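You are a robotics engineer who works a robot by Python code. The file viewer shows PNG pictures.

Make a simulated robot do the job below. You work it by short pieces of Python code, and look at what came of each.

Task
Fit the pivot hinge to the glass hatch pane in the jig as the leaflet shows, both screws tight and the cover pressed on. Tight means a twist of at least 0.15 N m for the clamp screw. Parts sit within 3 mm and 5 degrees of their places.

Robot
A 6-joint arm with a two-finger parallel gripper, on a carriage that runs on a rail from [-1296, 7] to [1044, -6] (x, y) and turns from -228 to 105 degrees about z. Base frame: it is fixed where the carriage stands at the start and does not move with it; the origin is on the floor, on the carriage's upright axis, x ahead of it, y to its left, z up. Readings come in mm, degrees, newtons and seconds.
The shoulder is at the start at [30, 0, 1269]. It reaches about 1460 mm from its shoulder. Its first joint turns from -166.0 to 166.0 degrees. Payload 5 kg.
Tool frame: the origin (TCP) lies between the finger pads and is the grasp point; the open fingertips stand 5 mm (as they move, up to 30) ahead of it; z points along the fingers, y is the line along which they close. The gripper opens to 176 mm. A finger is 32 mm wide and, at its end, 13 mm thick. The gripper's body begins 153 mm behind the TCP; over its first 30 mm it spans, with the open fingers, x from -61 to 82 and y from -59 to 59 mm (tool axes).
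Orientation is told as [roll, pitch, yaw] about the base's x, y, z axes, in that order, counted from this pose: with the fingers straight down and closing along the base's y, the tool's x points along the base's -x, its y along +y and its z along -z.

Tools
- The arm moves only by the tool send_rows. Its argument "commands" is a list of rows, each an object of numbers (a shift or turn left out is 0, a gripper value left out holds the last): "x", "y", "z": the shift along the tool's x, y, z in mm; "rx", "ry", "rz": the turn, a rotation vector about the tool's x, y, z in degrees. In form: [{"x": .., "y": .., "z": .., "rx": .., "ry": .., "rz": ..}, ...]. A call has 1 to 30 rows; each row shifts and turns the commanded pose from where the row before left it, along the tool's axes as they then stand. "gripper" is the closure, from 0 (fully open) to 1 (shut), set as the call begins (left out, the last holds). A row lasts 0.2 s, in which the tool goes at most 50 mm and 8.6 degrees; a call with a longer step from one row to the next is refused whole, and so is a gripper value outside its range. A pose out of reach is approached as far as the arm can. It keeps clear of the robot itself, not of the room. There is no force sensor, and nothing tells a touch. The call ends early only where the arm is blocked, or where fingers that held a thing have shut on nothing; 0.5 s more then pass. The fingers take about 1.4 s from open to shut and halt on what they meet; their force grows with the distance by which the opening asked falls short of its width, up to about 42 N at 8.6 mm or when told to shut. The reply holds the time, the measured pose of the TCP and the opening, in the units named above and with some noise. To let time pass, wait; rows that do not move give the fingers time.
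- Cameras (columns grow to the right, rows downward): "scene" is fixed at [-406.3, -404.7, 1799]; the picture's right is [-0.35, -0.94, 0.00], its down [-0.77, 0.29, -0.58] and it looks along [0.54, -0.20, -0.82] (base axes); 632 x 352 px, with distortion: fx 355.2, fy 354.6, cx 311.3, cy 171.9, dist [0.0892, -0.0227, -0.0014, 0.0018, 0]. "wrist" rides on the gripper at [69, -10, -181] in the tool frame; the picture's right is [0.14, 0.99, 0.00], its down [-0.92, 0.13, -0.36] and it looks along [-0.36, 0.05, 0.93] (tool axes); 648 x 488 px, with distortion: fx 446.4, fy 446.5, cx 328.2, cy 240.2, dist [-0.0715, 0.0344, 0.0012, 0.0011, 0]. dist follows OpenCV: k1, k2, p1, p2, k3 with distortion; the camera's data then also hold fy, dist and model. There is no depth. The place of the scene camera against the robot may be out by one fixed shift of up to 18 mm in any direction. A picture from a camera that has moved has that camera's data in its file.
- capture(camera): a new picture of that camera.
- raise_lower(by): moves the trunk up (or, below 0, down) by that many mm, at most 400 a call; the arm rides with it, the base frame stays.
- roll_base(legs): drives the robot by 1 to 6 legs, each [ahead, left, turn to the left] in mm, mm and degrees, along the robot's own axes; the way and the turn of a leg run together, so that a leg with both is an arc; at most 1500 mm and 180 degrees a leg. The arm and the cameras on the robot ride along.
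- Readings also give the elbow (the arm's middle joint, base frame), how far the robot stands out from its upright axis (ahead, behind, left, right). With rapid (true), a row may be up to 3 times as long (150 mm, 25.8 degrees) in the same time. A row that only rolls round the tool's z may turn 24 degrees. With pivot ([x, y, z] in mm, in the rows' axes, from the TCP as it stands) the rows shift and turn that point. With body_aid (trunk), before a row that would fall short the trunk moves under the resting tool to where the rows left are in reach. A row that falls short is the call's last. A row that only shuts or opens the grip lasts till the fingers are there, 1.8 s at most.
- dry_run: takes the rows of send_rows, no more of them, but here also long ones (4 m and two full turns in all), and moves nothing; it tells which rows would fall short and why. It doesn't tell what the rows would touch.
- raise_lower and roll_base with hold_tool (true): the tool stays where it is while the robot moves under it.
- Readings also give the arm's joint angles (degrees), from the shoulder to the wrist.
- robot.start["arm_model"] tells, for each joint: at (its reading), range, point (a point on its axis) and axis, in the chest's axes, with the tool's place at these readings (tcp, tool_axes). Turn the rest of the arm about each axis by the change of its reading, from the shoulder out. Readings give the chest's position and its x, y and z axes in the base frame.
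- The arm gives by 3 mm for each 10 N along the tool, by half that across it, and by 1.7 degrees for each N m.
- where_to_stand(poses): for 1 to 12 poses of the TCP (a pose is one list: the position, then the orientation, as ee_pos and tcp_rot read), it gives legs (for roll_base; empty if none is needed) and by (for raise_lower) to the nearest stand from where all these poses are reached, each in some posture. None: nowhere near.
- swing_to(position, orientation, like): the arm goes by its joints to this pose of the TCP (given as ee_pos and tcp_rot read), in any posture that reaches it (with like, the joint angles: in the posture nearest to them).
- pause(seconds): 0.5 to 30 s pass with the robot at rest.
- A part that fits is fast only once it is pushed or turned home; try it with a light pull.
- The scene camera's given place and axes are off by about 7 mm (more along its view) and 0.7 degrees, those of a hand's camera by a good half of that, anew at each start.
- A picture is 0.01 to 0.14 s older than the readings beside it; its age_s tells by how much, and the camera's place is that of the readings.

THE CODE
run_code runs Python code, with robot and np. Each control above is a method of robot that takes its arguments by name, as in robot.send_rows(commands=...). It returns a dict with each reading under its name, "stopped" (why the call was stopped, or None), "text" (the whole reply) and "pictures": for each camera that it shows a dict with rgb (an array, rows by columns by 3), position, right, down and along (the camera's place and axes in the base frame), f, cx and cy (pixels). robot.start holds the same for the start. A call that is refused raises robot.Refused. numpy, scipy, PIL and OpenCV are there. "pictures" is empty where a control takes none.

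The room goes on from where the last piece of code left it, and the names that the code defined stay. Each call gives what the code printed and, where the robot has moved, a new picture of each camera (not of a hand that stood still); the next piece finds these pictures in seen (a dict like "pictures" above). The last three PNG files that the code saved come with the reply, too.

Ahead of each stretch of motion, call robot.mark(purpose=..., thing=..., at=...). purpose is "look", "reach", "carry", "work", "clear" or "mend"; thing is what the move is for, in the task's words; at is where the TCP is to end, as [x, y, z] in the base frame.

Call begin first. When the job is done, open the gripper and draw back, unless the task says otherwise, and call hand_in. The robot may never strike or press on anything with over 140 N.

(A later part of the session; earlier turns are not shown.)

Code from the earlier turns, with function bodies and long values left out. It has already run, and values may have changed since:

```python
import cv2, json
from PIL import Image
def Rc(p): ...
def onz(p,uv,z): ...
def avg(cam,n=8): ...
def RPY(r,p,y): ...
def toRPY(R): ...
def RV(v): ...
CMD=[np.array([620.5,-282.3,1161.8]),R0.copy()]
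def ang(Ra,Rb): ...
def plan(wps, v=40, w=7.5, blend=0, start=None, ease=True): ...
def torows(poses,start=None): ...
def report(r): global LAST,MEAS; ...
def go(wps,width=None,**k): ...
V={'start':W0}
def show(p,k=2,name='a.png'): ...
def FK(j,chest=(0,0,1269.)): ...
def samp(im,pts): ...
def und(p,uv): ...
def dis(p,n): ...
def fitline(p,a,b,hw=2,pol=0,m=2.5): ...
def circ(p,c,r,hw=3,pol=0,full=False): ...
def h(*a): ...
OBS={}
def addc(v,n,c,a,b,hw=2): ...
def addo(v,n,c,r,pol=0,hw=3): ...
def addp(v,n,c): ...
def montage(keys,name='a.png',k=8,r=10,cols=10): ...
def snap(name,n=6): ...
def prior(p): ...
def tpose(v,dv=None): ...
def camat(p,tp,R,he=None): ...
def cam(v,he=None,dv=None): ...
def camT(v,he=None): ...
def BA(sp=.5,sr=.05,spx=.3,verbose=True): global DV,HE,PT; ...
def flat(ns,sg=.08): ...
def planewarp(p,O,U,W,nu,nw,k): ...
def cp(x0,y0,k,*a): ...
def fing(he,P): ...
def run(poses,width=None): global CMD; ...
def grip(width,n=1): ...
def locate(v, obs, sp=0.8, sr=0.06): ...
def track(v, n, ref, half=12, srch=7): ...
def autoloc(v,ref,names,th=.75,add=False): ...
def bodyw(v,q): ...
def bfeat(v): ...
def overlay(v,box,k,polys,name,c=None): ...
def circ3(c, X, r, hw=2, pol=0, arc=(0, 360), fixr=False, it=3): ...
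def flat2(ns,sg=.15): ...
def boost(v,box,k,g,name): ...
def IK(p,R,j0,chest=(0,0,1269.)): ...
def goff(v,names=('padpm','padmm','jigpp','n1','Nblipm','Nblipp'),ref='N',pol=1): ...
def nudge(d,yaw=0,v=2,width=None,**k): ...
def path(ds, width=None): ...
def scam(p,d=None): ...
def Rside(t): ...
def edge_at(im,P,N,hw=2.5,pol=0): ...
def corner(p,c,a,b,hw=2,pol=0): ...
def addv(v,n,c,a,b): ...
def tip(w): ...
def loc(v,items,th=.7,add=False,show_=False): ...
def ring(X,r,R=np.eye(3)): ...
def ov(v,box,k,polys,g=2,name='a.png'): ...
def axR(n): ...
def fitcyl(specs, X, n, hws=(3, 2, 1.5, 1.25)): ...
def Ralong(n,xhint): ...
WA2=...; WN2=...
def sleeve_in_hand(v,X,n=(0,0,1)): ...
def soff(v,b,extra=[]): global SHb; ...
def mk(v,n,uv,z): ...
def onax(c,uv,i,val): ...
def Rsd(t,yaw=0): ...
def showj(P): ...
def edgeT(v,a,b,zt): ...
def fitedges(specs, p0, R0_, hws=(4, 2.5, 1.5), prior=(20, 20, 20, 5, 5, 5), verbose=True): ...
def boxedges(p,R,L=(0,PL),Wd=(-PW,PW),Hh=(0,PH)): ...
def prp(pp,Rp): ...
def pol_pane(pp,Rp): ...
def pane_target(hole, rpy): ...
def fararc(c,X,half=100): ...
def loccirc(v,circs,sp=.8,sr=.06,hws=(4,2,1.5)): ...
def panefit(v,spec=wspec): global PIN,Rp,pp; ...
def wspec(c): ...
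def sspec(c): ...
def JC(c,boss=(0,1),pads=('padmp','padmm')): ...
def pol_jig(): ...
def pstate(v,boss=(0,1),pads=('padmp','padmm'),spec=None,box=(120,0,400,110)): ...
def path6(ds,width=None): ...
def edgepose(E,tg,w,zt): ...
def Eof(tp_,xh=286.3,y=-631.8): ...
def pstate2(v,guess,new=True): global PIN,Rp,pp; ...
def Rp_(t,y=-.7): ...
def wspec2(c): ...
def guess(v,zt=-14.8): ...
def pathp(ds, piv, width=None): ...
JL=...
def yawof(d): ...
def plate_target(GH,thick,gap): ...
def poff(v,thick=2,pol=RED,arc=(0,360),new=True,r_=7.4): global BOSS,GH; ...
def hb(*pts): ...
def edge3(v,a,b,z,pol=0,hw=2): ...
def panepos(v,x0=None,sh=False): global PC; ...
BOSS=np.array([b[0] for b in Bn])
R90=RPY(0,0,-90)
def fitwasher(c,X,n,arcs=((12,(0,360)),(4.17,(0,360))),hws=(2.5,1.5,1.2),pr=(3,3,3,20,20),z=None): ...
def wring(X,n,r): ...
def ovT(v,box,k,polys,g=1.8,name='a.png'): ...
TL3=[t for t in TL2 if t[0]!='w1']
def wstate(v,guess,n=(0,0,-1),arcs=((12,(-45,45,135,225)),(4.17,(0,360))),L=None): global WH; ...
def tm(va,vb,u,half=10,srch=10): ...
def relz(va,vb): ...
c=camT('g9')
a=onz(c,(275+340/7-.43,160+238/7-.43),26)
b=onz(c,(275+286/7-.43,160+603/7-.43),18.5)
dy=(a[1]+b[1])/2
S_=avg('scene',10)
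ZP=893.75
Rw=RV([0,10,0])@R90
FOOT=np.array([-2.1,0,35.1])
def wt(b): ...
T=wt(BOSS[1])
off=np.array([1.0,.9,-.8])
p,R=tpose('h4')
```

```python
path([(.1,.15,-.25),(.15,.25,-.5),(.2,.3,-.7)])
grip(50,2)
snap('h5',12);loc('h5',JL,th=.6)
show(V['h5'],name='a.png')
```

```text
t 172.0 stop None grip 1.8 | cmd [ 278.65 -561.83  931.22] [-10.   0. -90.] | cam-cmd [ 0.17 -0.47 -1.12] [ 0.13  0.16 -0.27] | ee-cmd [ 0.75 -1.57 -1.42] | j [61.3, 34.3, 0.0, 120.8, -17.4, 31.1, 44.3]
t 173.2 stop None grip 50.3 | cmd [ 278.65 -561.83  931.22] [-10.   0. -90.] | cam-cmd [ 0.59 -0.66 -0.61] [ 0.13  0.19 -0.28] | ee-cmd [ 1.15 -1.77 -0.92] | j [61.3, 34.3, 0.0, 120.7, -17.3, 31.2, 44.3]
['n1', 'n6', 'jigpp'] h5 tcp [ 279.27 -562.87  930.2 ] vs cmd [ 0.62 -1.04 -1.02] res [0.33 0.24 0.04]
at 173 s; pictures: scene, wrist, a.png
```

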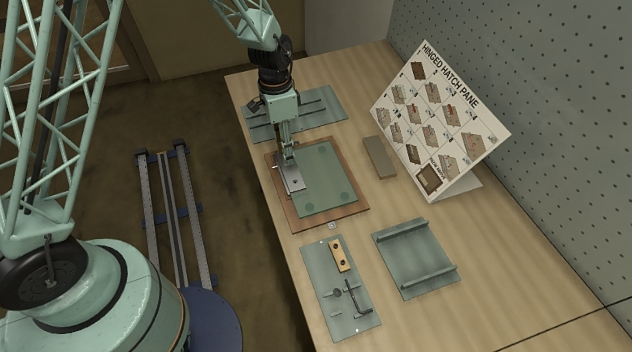

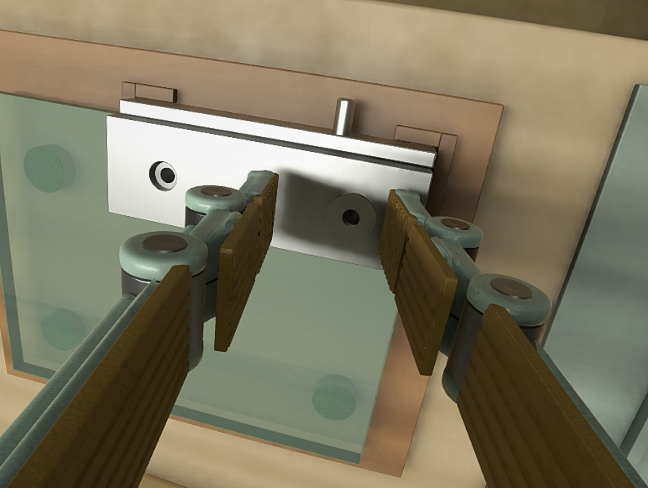

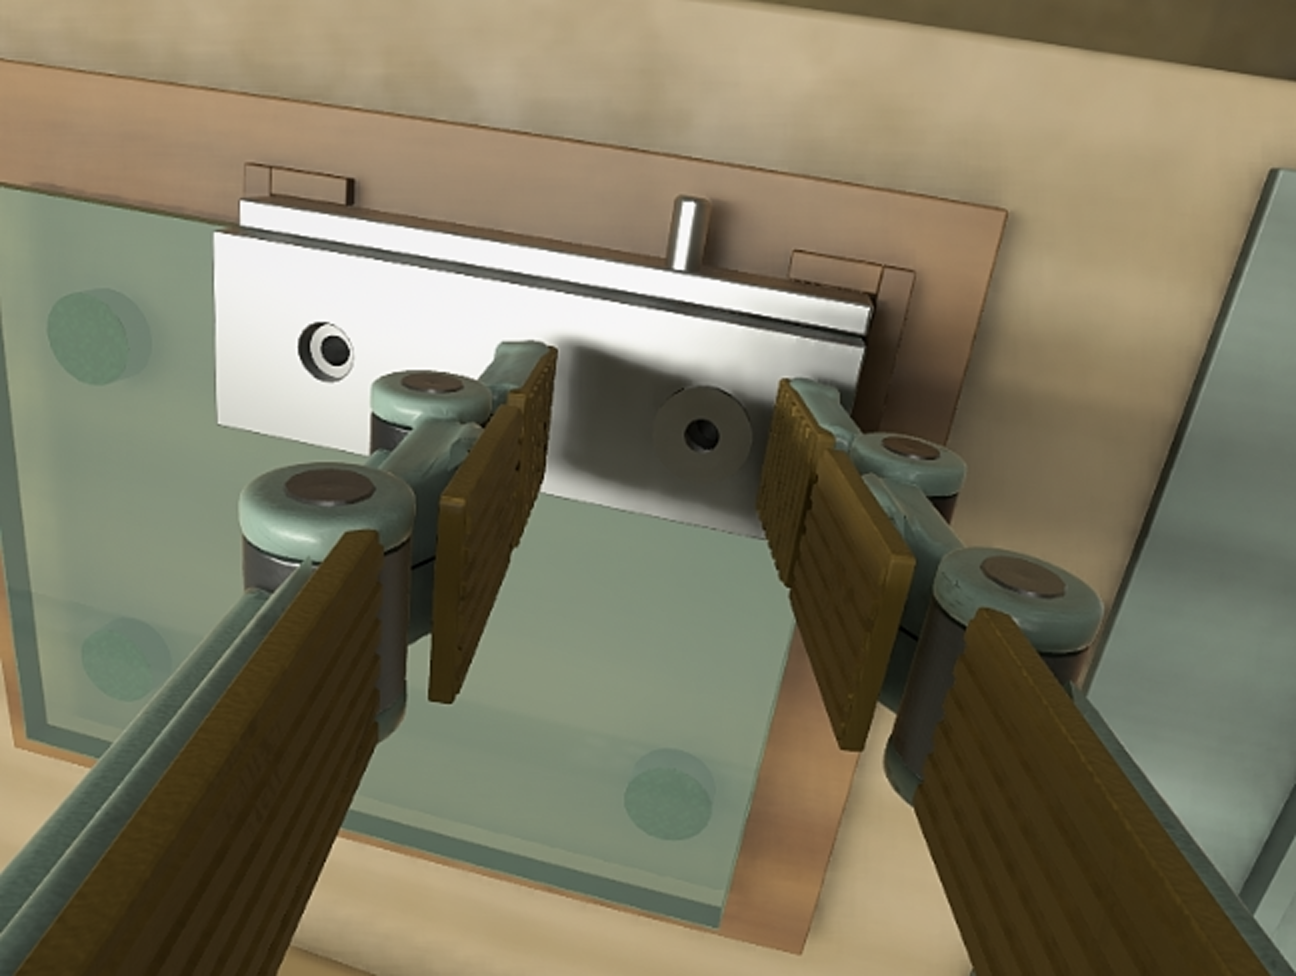

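```python
snap('h5',40);loc('h5',JL,th=.55)
c=cam('h5');g0=onz(c,h((701,434))[0],ZP+2)
W1=circ3(c,g0,4.17,fixr=True);print(g0,W1,circ3(c,g0,12,fixr=True),'boss',BOSS[1],'boss1 seen',circ3(c,BOSS[0],4.1,fixr=True))
ov('h5',(316,182,386,252),12,[(ring(BOSS[1],4.1),(0,255,255)),(ring(W1[0],4.17),(255,0,255)),(ring(W1[0],12),(255,0,255))],g=3);
loc('h3',TL3,th=.6)
for v in ('h3','f9'):
    print(fitwasher(cam(v),WA2,WN2,arcs=((12,(150,390)),(4.17,(20,160)))))
boost('h3',(195,80,285,200),8,1.5,'b.png');
```

```text
['n1', 'n5', 'n6', 'jigpp'] h5 tcp [ 279.09 -562.82  930.18] vs cmd [ 0.44 -0.99 -1.04] res [0.24 4.11 0.38 0.56]
[ 283.48 -564.82  895.75] (array([ 283.6 , -565.2 ,  895.75]), 4.17, 0.049, 82) (array([ 283.61, -565.3 ,  895.75]), 12.0, 0.12, 86) boss [ 285.56 -563.33  890.1 ] boss1 seen (array([ 185.8 , -562.29,  890.1 ]), 4.1, 0.069, 90)
['tpp', 'rib2', 'key6', 's1', 's2', 'tmp', 'tmm'] h3 tcp [-111.62 -567.24  930.19] vs cmd [ 1.39  0.66 -1.11] res [0.2  0.43 0.08 0.21 0.36 0.36 0.16]
(array([-162.96, -559.46,  864.77]), array([-0.02, -0.39,  0.92]), 0.076, 73)
(array([-162.9 , -559.62,  864.93]), array([-0.03, -0.39,  0.92]), 0.088, 66)
at 173 s; pictures: a.png, b.png
```

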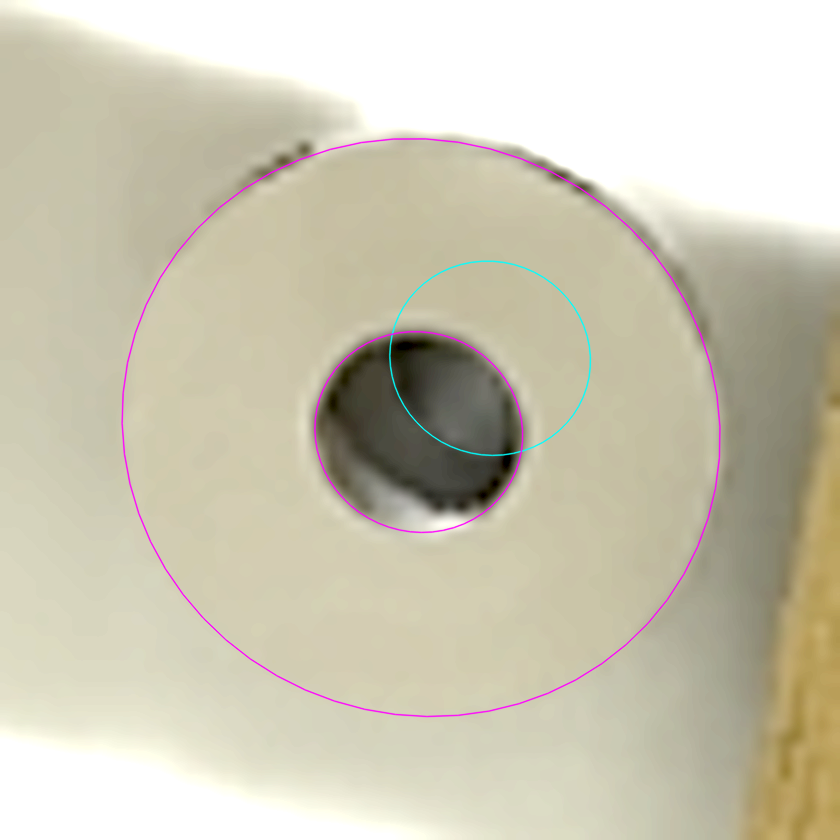

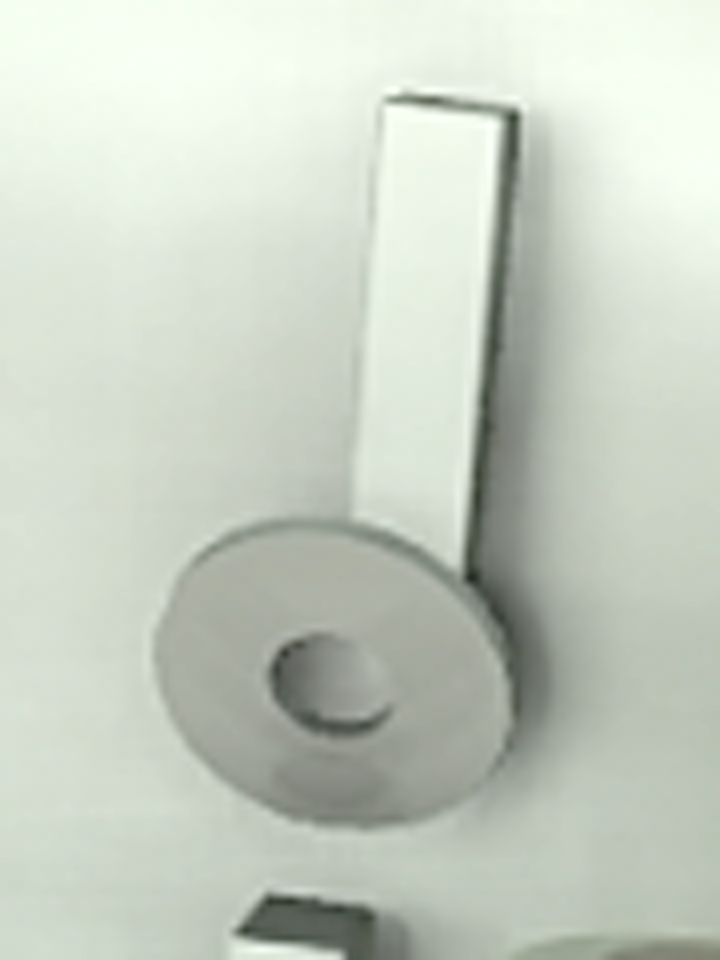

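```python
WASH=[None,W1[0].copy()]
robot.mark(purpose="reach",thing="second washer",at=[-162.9,-559.2,886])
p=CMD[0].copy()
go([(p+[-4,0,24],Rw),([-150,-560.5,945],R90),([-164,-560.5,915],R90),([-164,-560.5,899],R90)],width=34,v=45,blend=30)
TL4=[t for t in TL3 if t[0]!='sc2']
snap('h6',12);loc('h6',TL4,th=.6)
r=fitwasher(cam('h6'),[-162.95,-559.55,864.8],WN2,arcs=((12,(150,390)),(4.17,(20,160))));print(r)
show(V['h6'],name='a.png')
```

```text
t 176.3 stop None grip 34.5 | cmd [-164.  -560.5  899. ] [  0.   0. -90.] | cam-cmd [-0.91  0.89 -2.32] [-0.    0.15 -0.04] | ee-cmd [-0.7  1.  -1.7] | j [109.1, 34.5, 0.0, 127.6, -0.6, 17.9, -18.6]
['rib2', 'rib3', 's1', 's2', 'tmp', 'tmm'] h6 tcp [-164.65 -559.8   897.5 ] vs cmd [-0.65  0.7  -1.5 ] res [0.76 0.17 0.15 0.36 0.46 0.23]
(array([-163.08, -559.67,  864.53]), array([-0.01, -0.4 ,  0.92]), 0.062, 76)
at 176 s; pictures: scene, wrist, a.png
```

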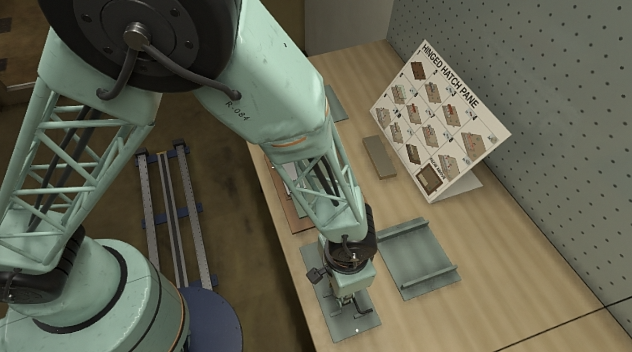

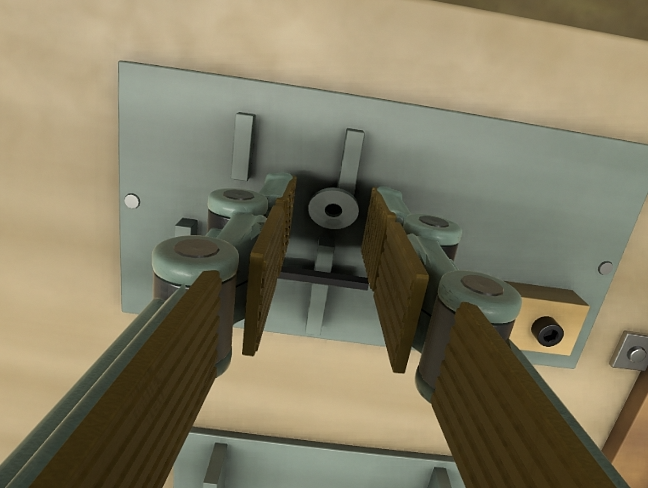

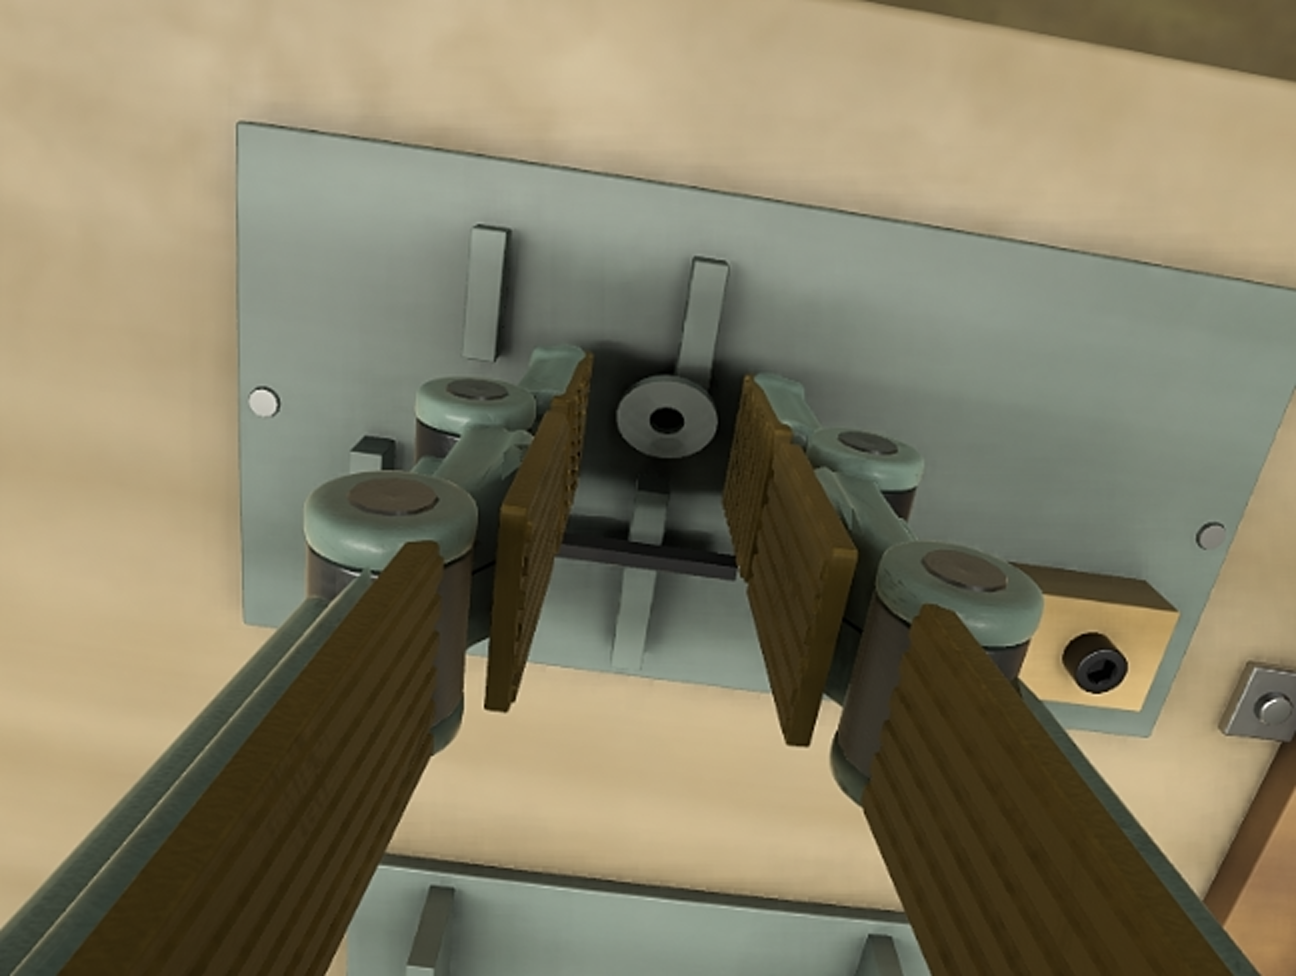

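```python
path([(.3,0,-2.5),(.6,0,-6),(.8,0,-9),(.8,0,-10.8),(.8,0,-11.7)])
snap('h7',10);loc('h7',TL4,th=.6)
p,R=tpose('h7');g0=R.T@(r[0]-p);n0=R.T@r[1];print(g0,n0)
if abs(g0[1])<1.2:
    grip(20.5)
    wstate('h8',[g0[0],0,g0[2]],n=n0,L=TL4,arcs=((12,(110,250)),(4.17,(-70,70))))
```

```text
t 177.4 stop None grip 34.5 | cmd [-163.2 -560.5  887.3] [  0.   0. -90.] | cam-cmd [ 1.51  2.1  -0.53] [-0.03  0.41 -0.07] | ee-cmd [ 1.6  0.4 -0.3] | j [108.8, 35.3, 0.0, 128.0, -1.2, 16.5, -17.6]
['rib2', 'rib3', 's1', 's2', 'tmp', 'tmm'] h7 tcp [-162.15 -559.21  887.05] vs cmd [ 1.05  1.29 -0.25] res [0.95 1.11 0.41 0.6  0.31 0.19]
[-0.46 -0.75 22.53] [-0.4  -0.02 -0.92]
t 178.0 stop None grip 24.0 | cmd [-163.2 -560.5  887.3] [  0.   0. -90.] | cam-cmd [ 1.52  2.05 -0.41] [-0.04  0.41 -0.07] | ee-cmd [ 1.6  0.4 -0.1] | j [108.8, 35.3, 0.0, 128.0, -1.2, 16.5, -17.7]
['rib2', 'rib3', 's1', 's2', 'tmp', 'tmm'] h8 tcp [-162.16 -559.25  887.23] vs cmd [ 1.04  1.25 -0.07] res [0.93 1.1  0.15 0.67 0.28 0.27]
in tool (array([-0.76, -0.03, 23.2 ]), array([-0.39, -0.02, -0.92]), 0.07, 56) world [-162.37 -560.02  864.02]
at 178 s; pictures: scene, wrist, a.png
```

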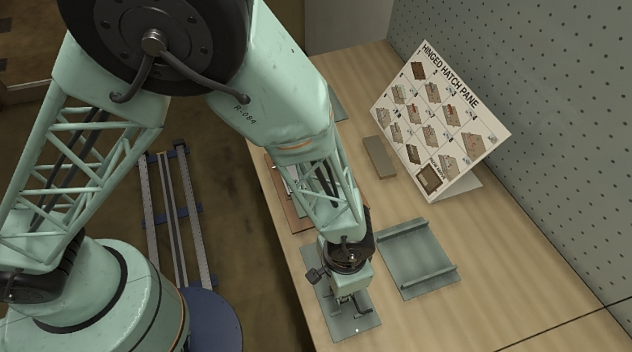

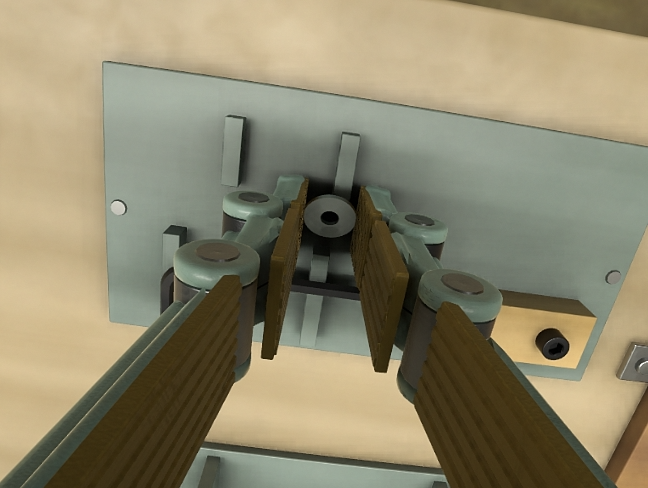

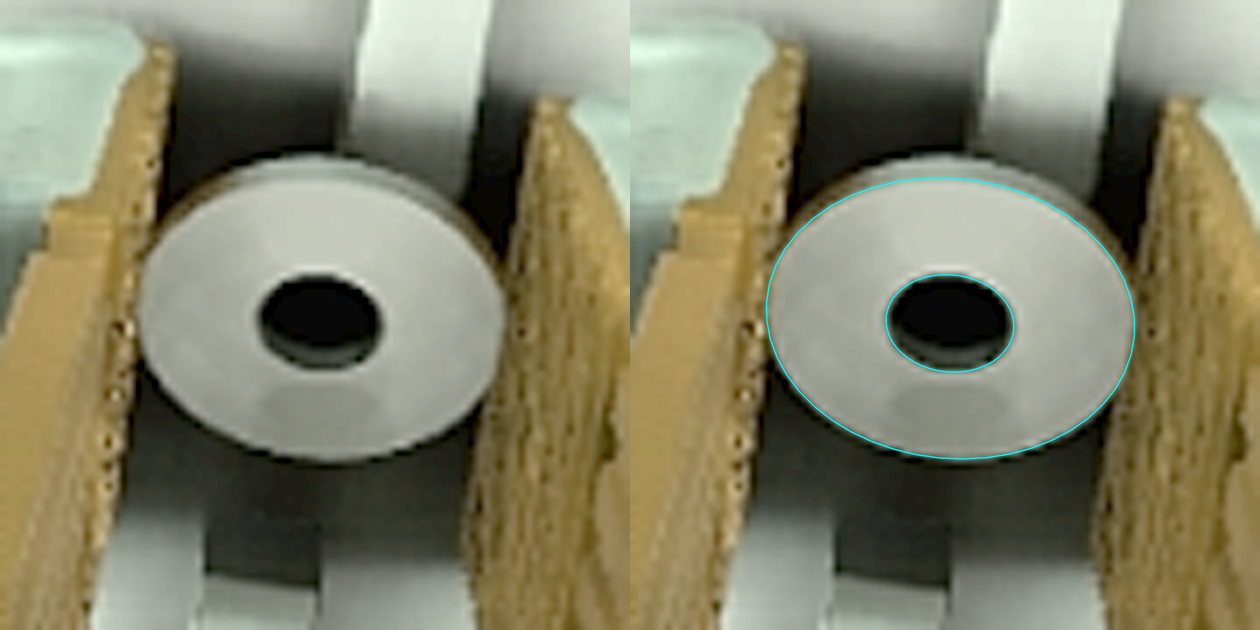

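```python
T=np.array([BOSS[0][0],BOSS[0][1]-.4,921.7])
robot.mark(purpose="carry",thing="second washer",at=list(T))
p=CMD[0].copy();off=np.array([1.1,.7,-1.2])
go([(p+[0,0,58],R90),(T+[-10,0,28],R90),(T-off+[0,0,9],R90)],v=45,blend=35)
path([(0,0,-2.2),(0,0,-3.8),(0,0,-4.7),(0,0,-5.1)])
wstate('h9',WH[0],n=WH[1],L=JL,arcs=((12,(110,250)),(4.17,(-70,70))))
print('need',T-tpose('h9')[0], circ3(cam('h9'),WASH[1],4.17,fixr=True))
```

```text
t 180.7 stop None grip 24.0 | cmd [ 184.6  -563.48  931.9 ] [  0.   0. -90.] | cam-cmd [ 0.03  0.92 -0.56] [ 0.02  0.22 -0.14] | ee-cmd [ 0.6   0.28 -0.8 ] | j [74.4, 31.1, 0.0, 127.9, -0.7, 21.0, 16.3]
t 181.5 stop None grip 24.0 | cmd [ 184.6  -563.48  926.8 ] [  0.   0. -90.] | cam-cmd [-0.5   2.34 -0.28] [ 0.03  0.29 -0.15] | ee-cmd [ 0.7   0.28 -0.3 ] | j [74.4, 31.5, 0.0, 128.1, -0.7, 20.5, 16.3]
['jigmp', 'n1', 'tabL', 'tabR', 'n5', 'n6'] h9 tcp [ 185.98 -562.23  927.31] vs cmd [1.38 1.25 0.51] res [0.32 0.6  0.18 0.11 0.14 0.15]
in tool (array([-1.  , -0.03, 23.78]), array([-0.39, -0.03, -0.92]), 0.055, 56) world [ 185.8  -563.22  903.53]
need [-0.28 -0.55 -5.61] (array([ 284.2 , -565.42,  895.75]), 4.17, 0.062, 90)
at 182 s; pictures: scene, wrist, a.png
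```

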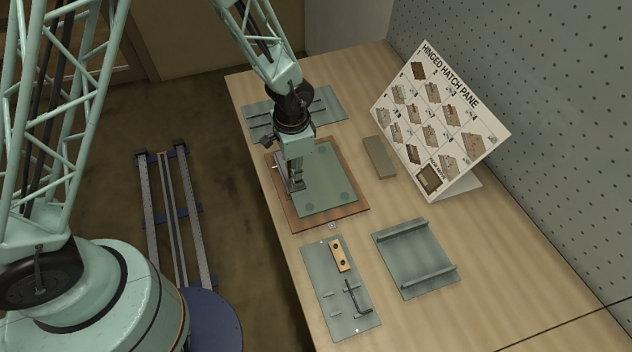

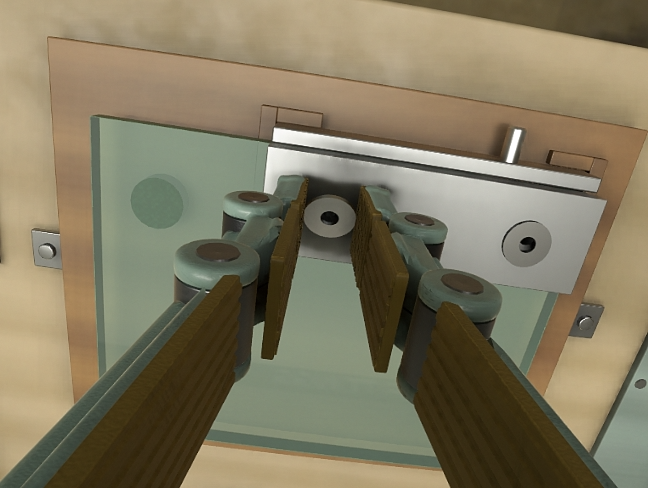

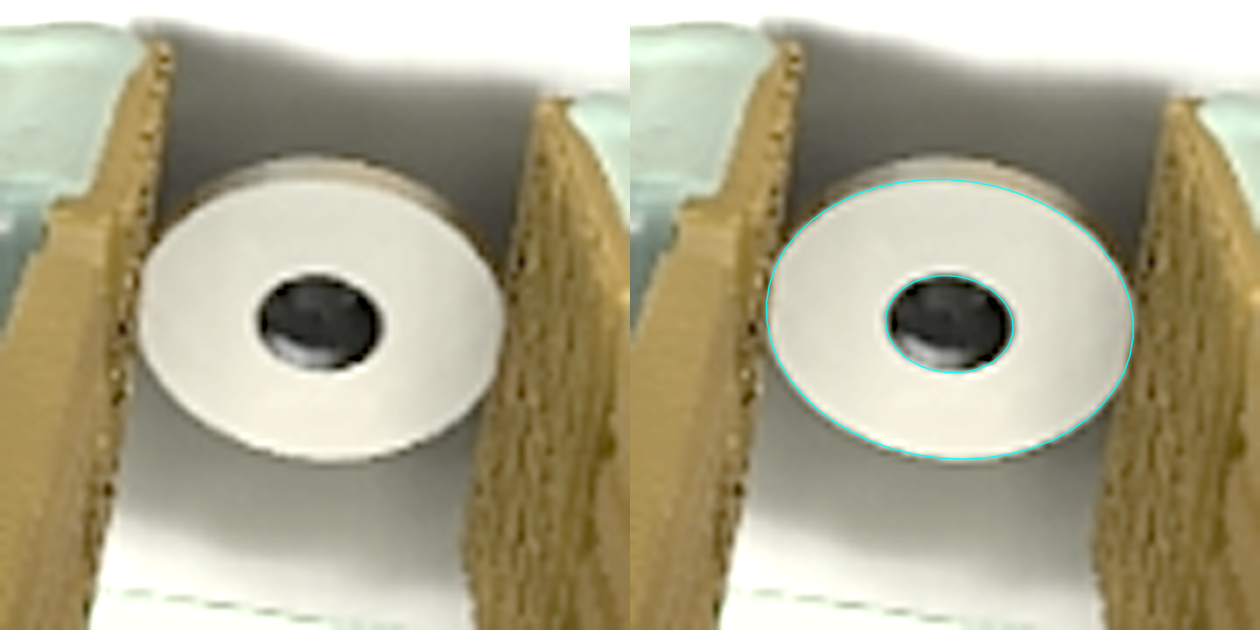

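```python
path([(-.05,0,-1.2),(-.1,0,-2.8),(-.1,0,-4),(-.1,0,-4.7),(-.1,0,-5)])
wstate('i1',WH[0],n=WH[1],L=JL,arcs=((12,(110,250)),(4.17,(-70,70))))
print('need',T-tpose('i1')[0])
```

```text
t 182.6 stop None grip 24.0 | cmd [ 184.5  -563.48  921.8 ] [  0.   0. -90.] | cam-cmd [0.64 0.83 0.01] [-0.04  0.25 -0.13] | ee-cmd [0.9  1.08 1.8 ] | j [74.4, 31.9, 0.0, 128.1, -0.7, 20.1, 16.3]
['jigmp', 'n1', 'tabL', 'tabR', 'n5', 'n6'] i1 tcp [ 185.73 -562.76  923.32] vs cmd [1.23 0.72 1.52] res [0.42 0.55 0.21 0.23 0.13 0.34]
in tool (array([-0.77, -0.07, 23.46]), array([-0.32, -0.02, -0.95]), 0.064, 56) world [ 185.52 -563.54  899.87]
need [-0.03 -0.02 -1.62]
at 183 s; pictures: scene, wrist, a.png
```

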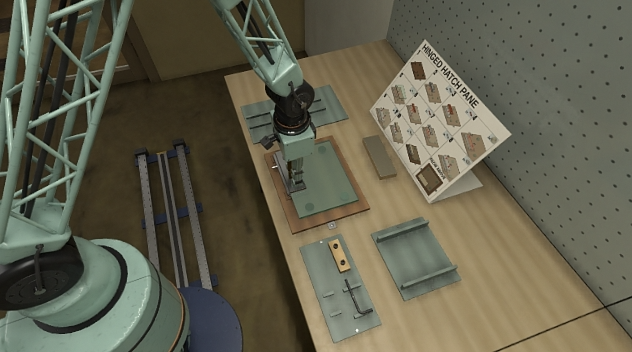

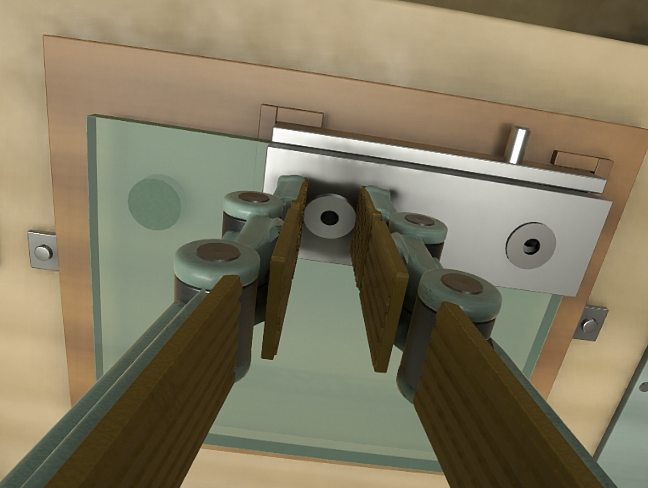

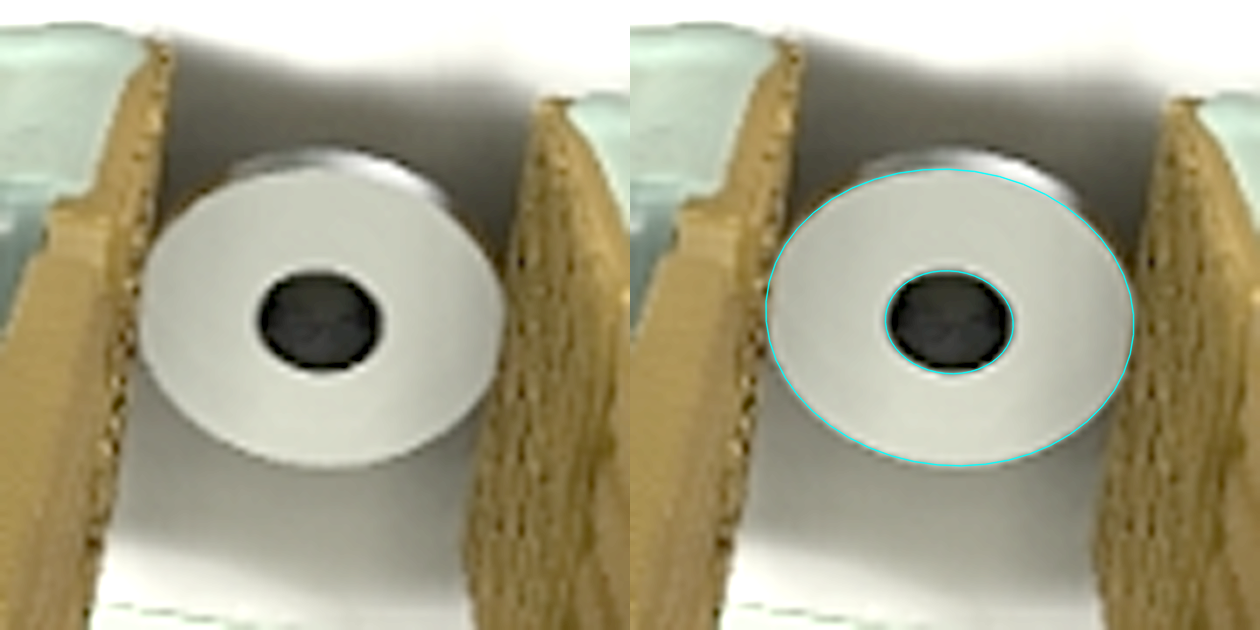

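```python
robot.mark(purpose="clear",thing="second washer",at=[185.7,-562.8,945])
grip(30)
snap('i2',25);loc('i2',JL,th=.6);c=cam('i2')
g0=BOSS[0]+[0,0,5.65];WASH[0]=circ3(c,g0,4.17,fixr=True,hw=3)[0]
print(WASH[0],circ3(c,g0,12,hw=3),BOSS[0]);print(circ3(c,WASH[1],4.17,fixr=True),circ3(c,WASH[1],12))
ov('i2',(296,182,366,252),12,[(ring(BOSS[0],4.1),(0,255,255)),(ring(WASH[0],4.17),(255,0,255)),(ring(WASH[0],12),(255,0,255))],g=2);
```

```text
t 183.4 stop None grip 30.7 | cmd [ 184.5  -563.48  921.8 ] [  0.   0. -90.] | cam-cmd [1.36 2.36 0.39] [-0.03  0.32 -0.11] | ee-cmd [ 0.8   0.68 -1.7 ] | j [74.4, 32.0, 0.0, 128.1, -0.7, 19.9, 16.3]
['jigmp', 'n1', 'tabL', 'tabR', 'n5', 'n6'] i2 tcp [ 185.84 -562.77  922.16] vs cmd [1.34 0.71 0.36] res [0.38 0.55 0.28 0.25 0.07 0.09]
[ 185.71 -562.8   895.75] (array([ 185.72, -562.93,  895.75]), 11.98, 0.061, 84) [ 185.7  -562.38  890.1 ]
(array([ 284.28, -565.4 ,  895.75]), 4.17, 0.048, 90) (array([ 283.79, -565.1 ,  895.75]), 12.45, 0.071, 90)
at 183 s; pictures: scene, wrist, a.png
```

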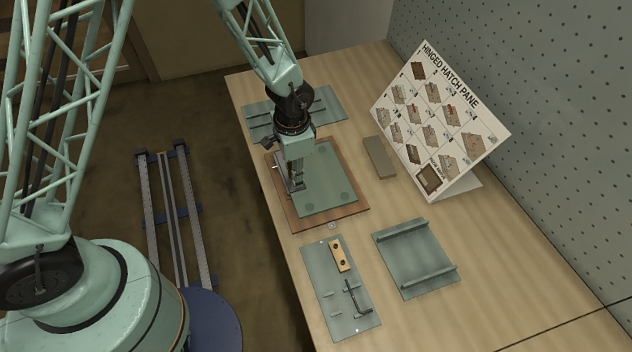

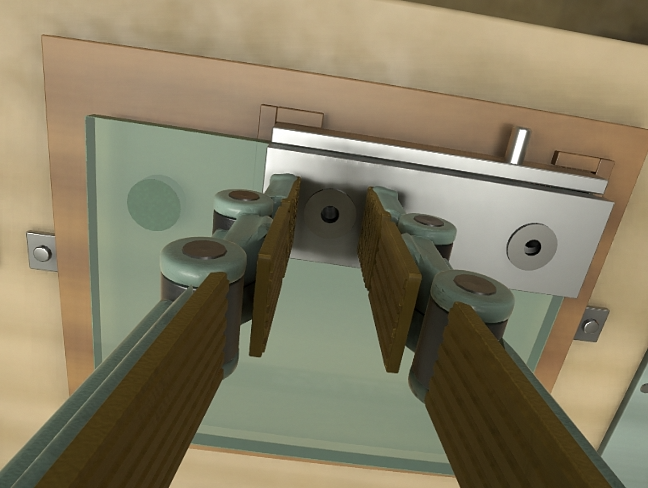

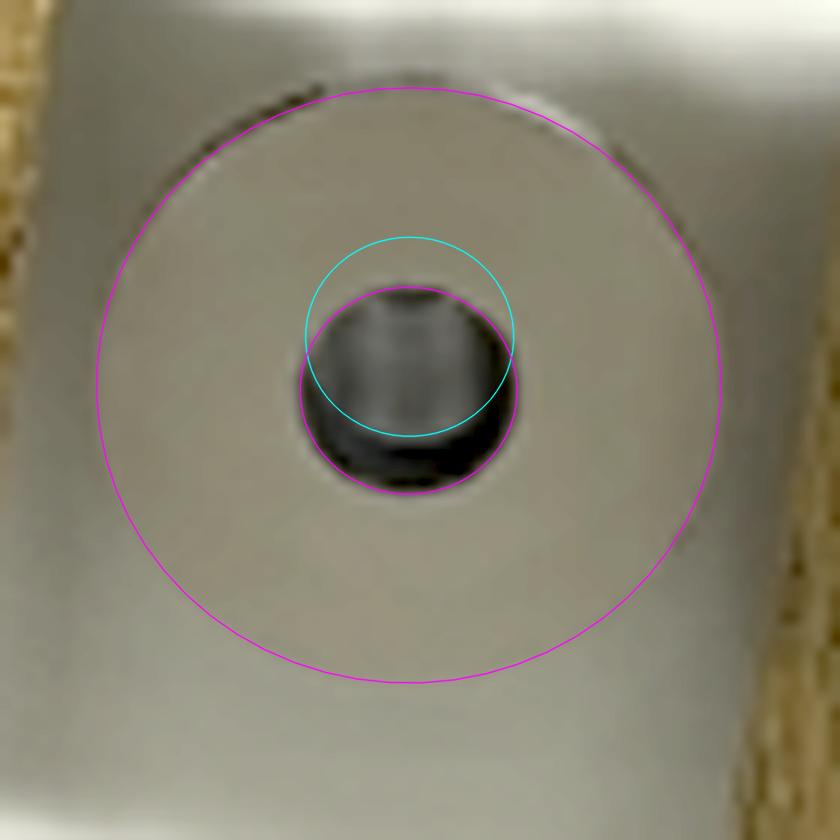

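```python
print(sorted({k[0] for k in OBS if k[1].startswith('lf')}))
for v in sorted({k[0] for k in OBS if k[1].startswith('lf')})[:3]:
    show(V[v],name='lf_%s.png'%v)
```

```text
['B', 'C']
at 183 s; pictures: lf_B.png, lf_C.png
```

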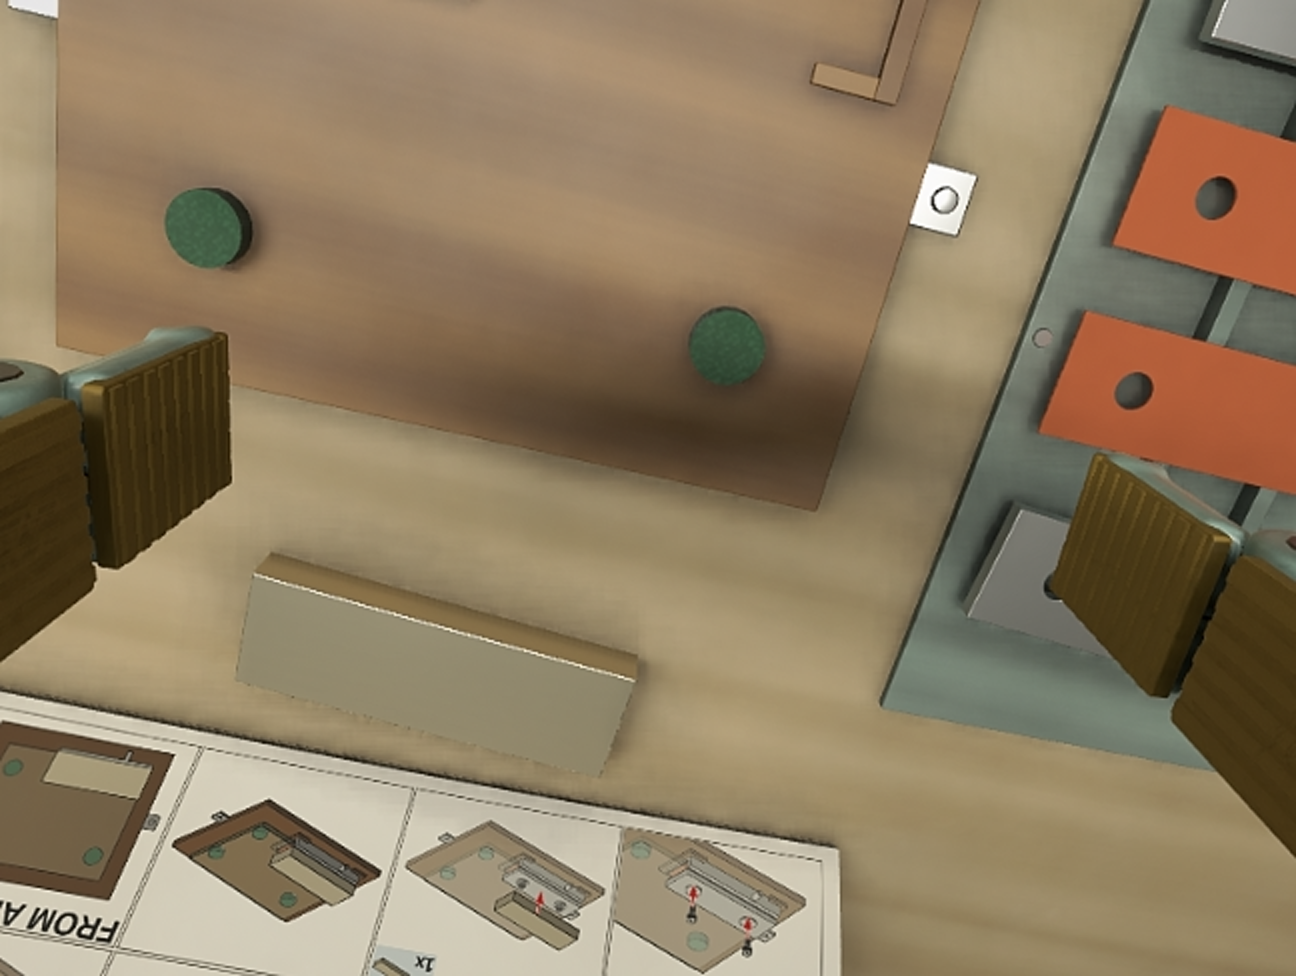

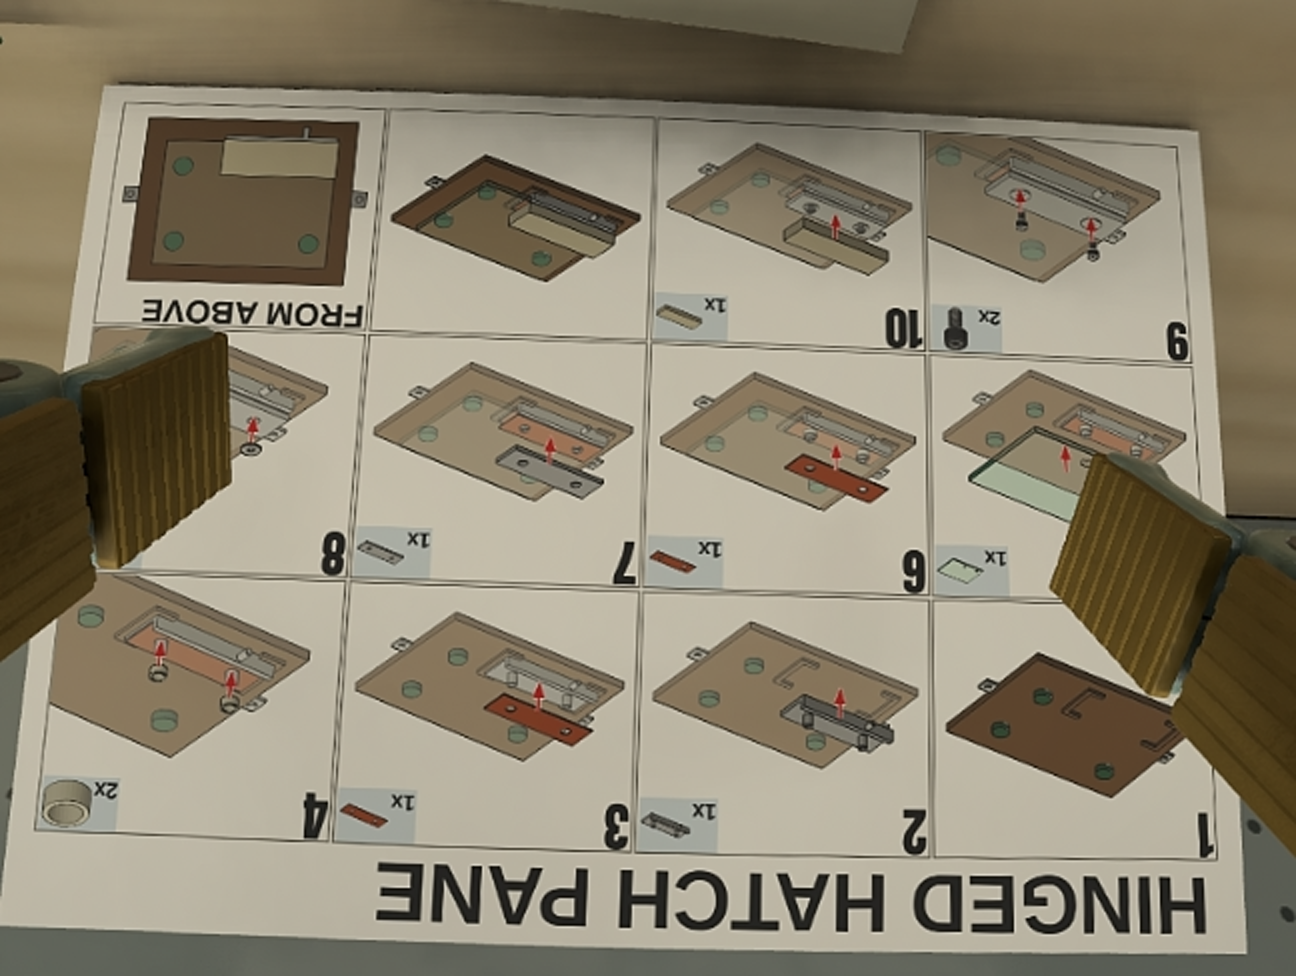

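```python
robot.mark(purpose="reach",thing="first screw",at=[-49.4,-601.2,904.2])
p=CMD[0].copy();R00=RPY(0,0,0)
go([(p+[0,0,24],R90),([-40,-600,942],RPY(0,0,-8)),([-49.6,-601.8,917],R00)],width=26,v=45,w=8.3,blend=20)
TL5=[(n,'W') for n in ('tpp','rib2','rib3','jigmp')]+[(n,'U') for n in ('s1','s2','tmp','tmm','sc2')]
snap('i3',14);loc('i3',TL5,th=.6)
r=circ3(cam('i3'),[-49.4,-601.2,884.3],6.5,hw=3,arc=(-100,100));print(r)
show(V['i3'],name='b.png')
ov('i3',(296,182,366,252),10,[(ring(r[0],6.5),(0,255,255))],g=2);
```

```text
t 186.6 stop None grip 26.6 | cmd [ -49.6 -601.8  917. ] [0. 0. 0.] | cam-cmd [-0.02 -1.11 -0.81] [ 0.06  0.01 -0.16] | ee-cmd [ 1.6  0.9 -0.5] | j [97.4, 33.4, 0.0, 125.5, 0.1, 21.2, -97.5]
['sc2'] i3 tcp [ -48.7  -600.97  916.39] vs cmd [ 0.9   0.83 -0.61] res [0.05]
(array([ -49.36, -601.73,  884.3 ]), 6.54, 0.003, 50)
at 187 s; pictures: scene, wrist, b.png, a.png
```

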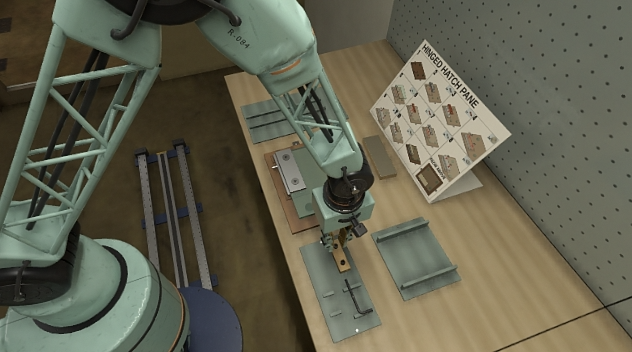

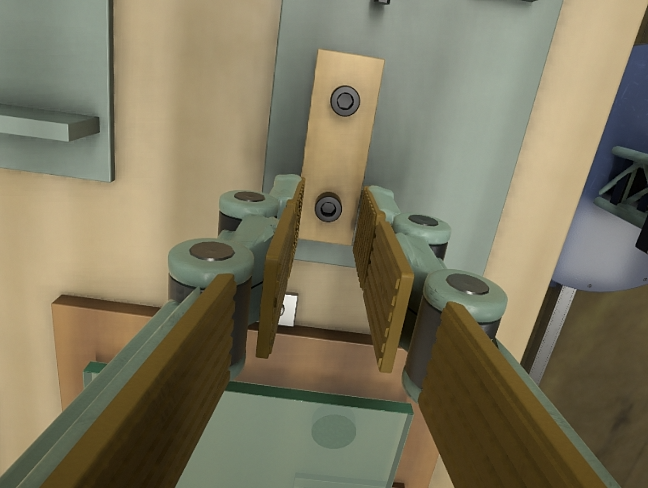

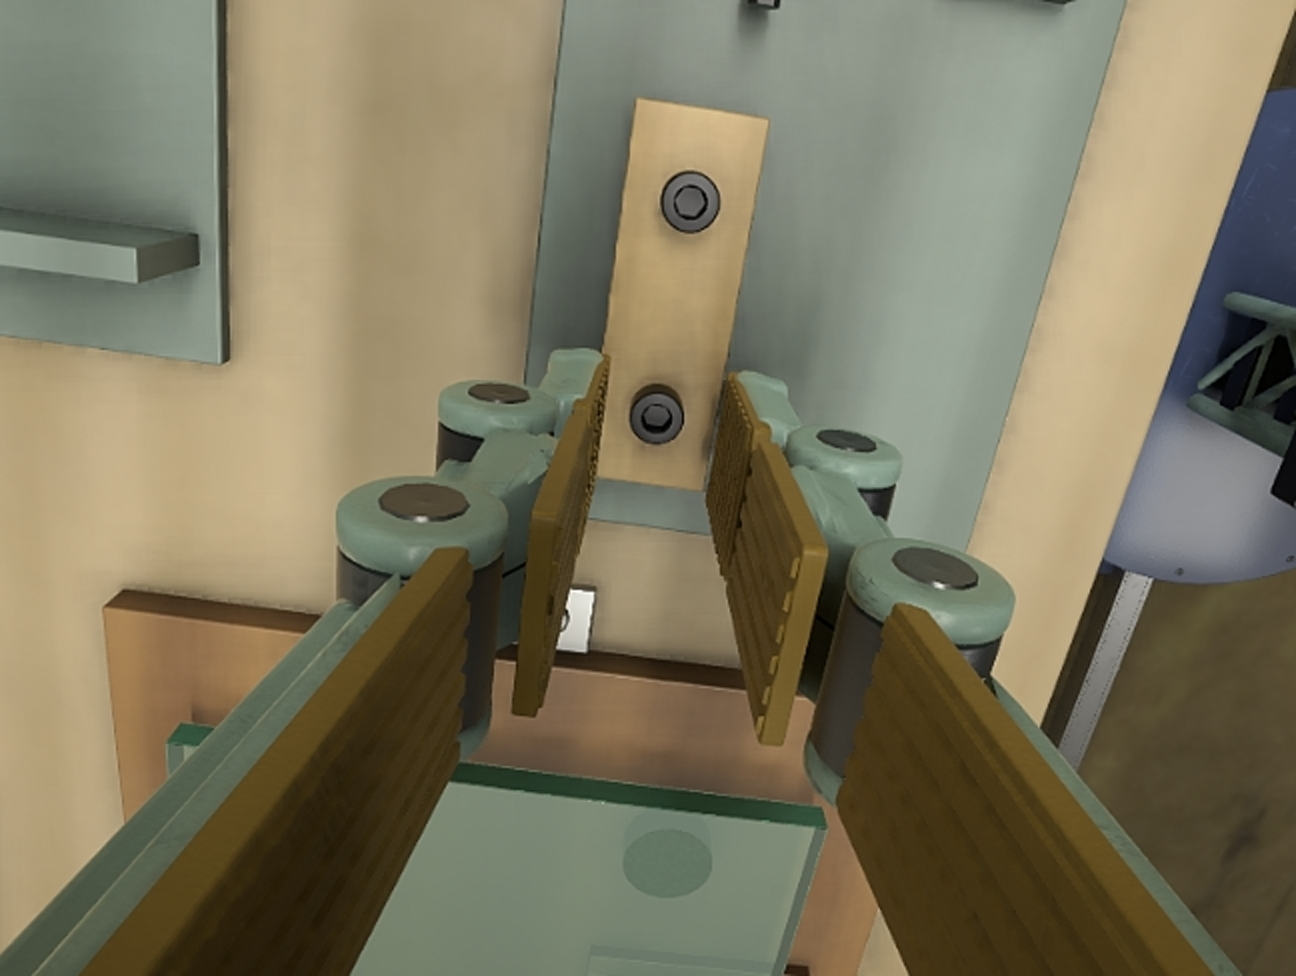

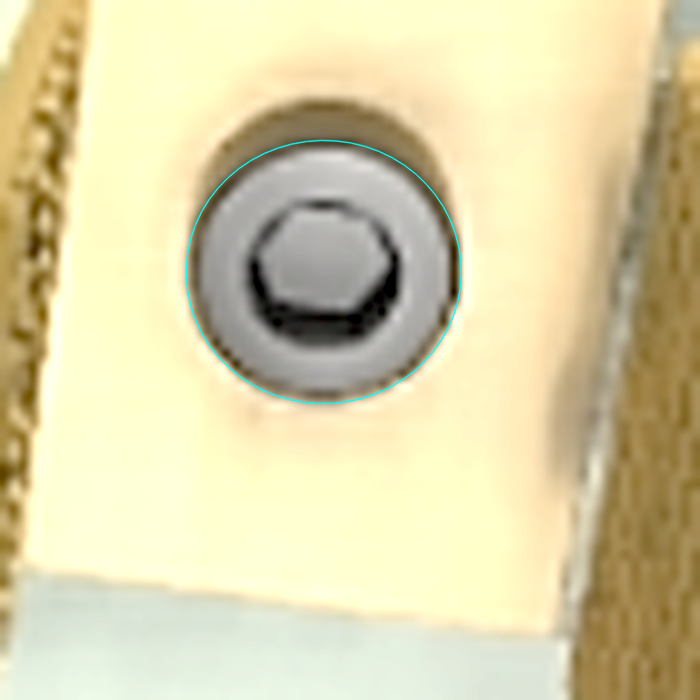

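```python
path([(-.1,-.1,-2.5),(-.25,-.3,-6),(-.4,-.5,-9),(-.4,-.5,-11),(-.4,-.5,-12)])
snap('i4',14)
def headT(v,z,g=(0,0),hw=3):
    c=camT(v);a=circ3(c,[g[0],g[1],z],6.53,hw=hw,arc=(85,275),fixr=True);return a
def relpose(va,vb,pts,half=9,srch=7,pr=True):
    # pts: (u,v,z) in view va; tracks them into vb
    ob={}
    for i,(u,v_,z) in enumerate(pts):
        mk(va,'t%d'%i,(u,v_),z);uv,sc=track(vb,'t%d'%i,va)
        if sc>.6: ob['t%d'%i]=uv
    locate(vb,ob)
BL=[(345,101,884.3),(318,49,876.3),(384,60,876.3),(59,295,863.5),(114,181,857.4),(412,403,883.3),(99,117,887)]
relpose('i3','i4',BL)
print(headT('i4',tpose('i4')[0][2]-884.3))
boost('i4',(286,172,376,262),8,2,'a.png');
```

```text
t 188.0 stop None grip 26.6 | cmd [ -50.  -602.3  905. ] [0. 0. 0.] | cam-cmd [ 1.24  0.55 -0.29] [ 0.08 -0.   -0.25] | ee-cmd [ 2.   1.4 -0.4] | j [97.4, 34.5, 0.0, 125.6, -0.1, 19.9, -97.2]
i4 tcp [ -48.76 -602.    905.28] vs cmd [1.24 0.3  0.28] res [0.16 0.29 0.05 0.01 0.26 0.23 1.25]
(array([ 0.47,  0.25, 20.98]), 6.53, 0.054, 48)
at 188 s; pictures: scene, wrist, a.png
```

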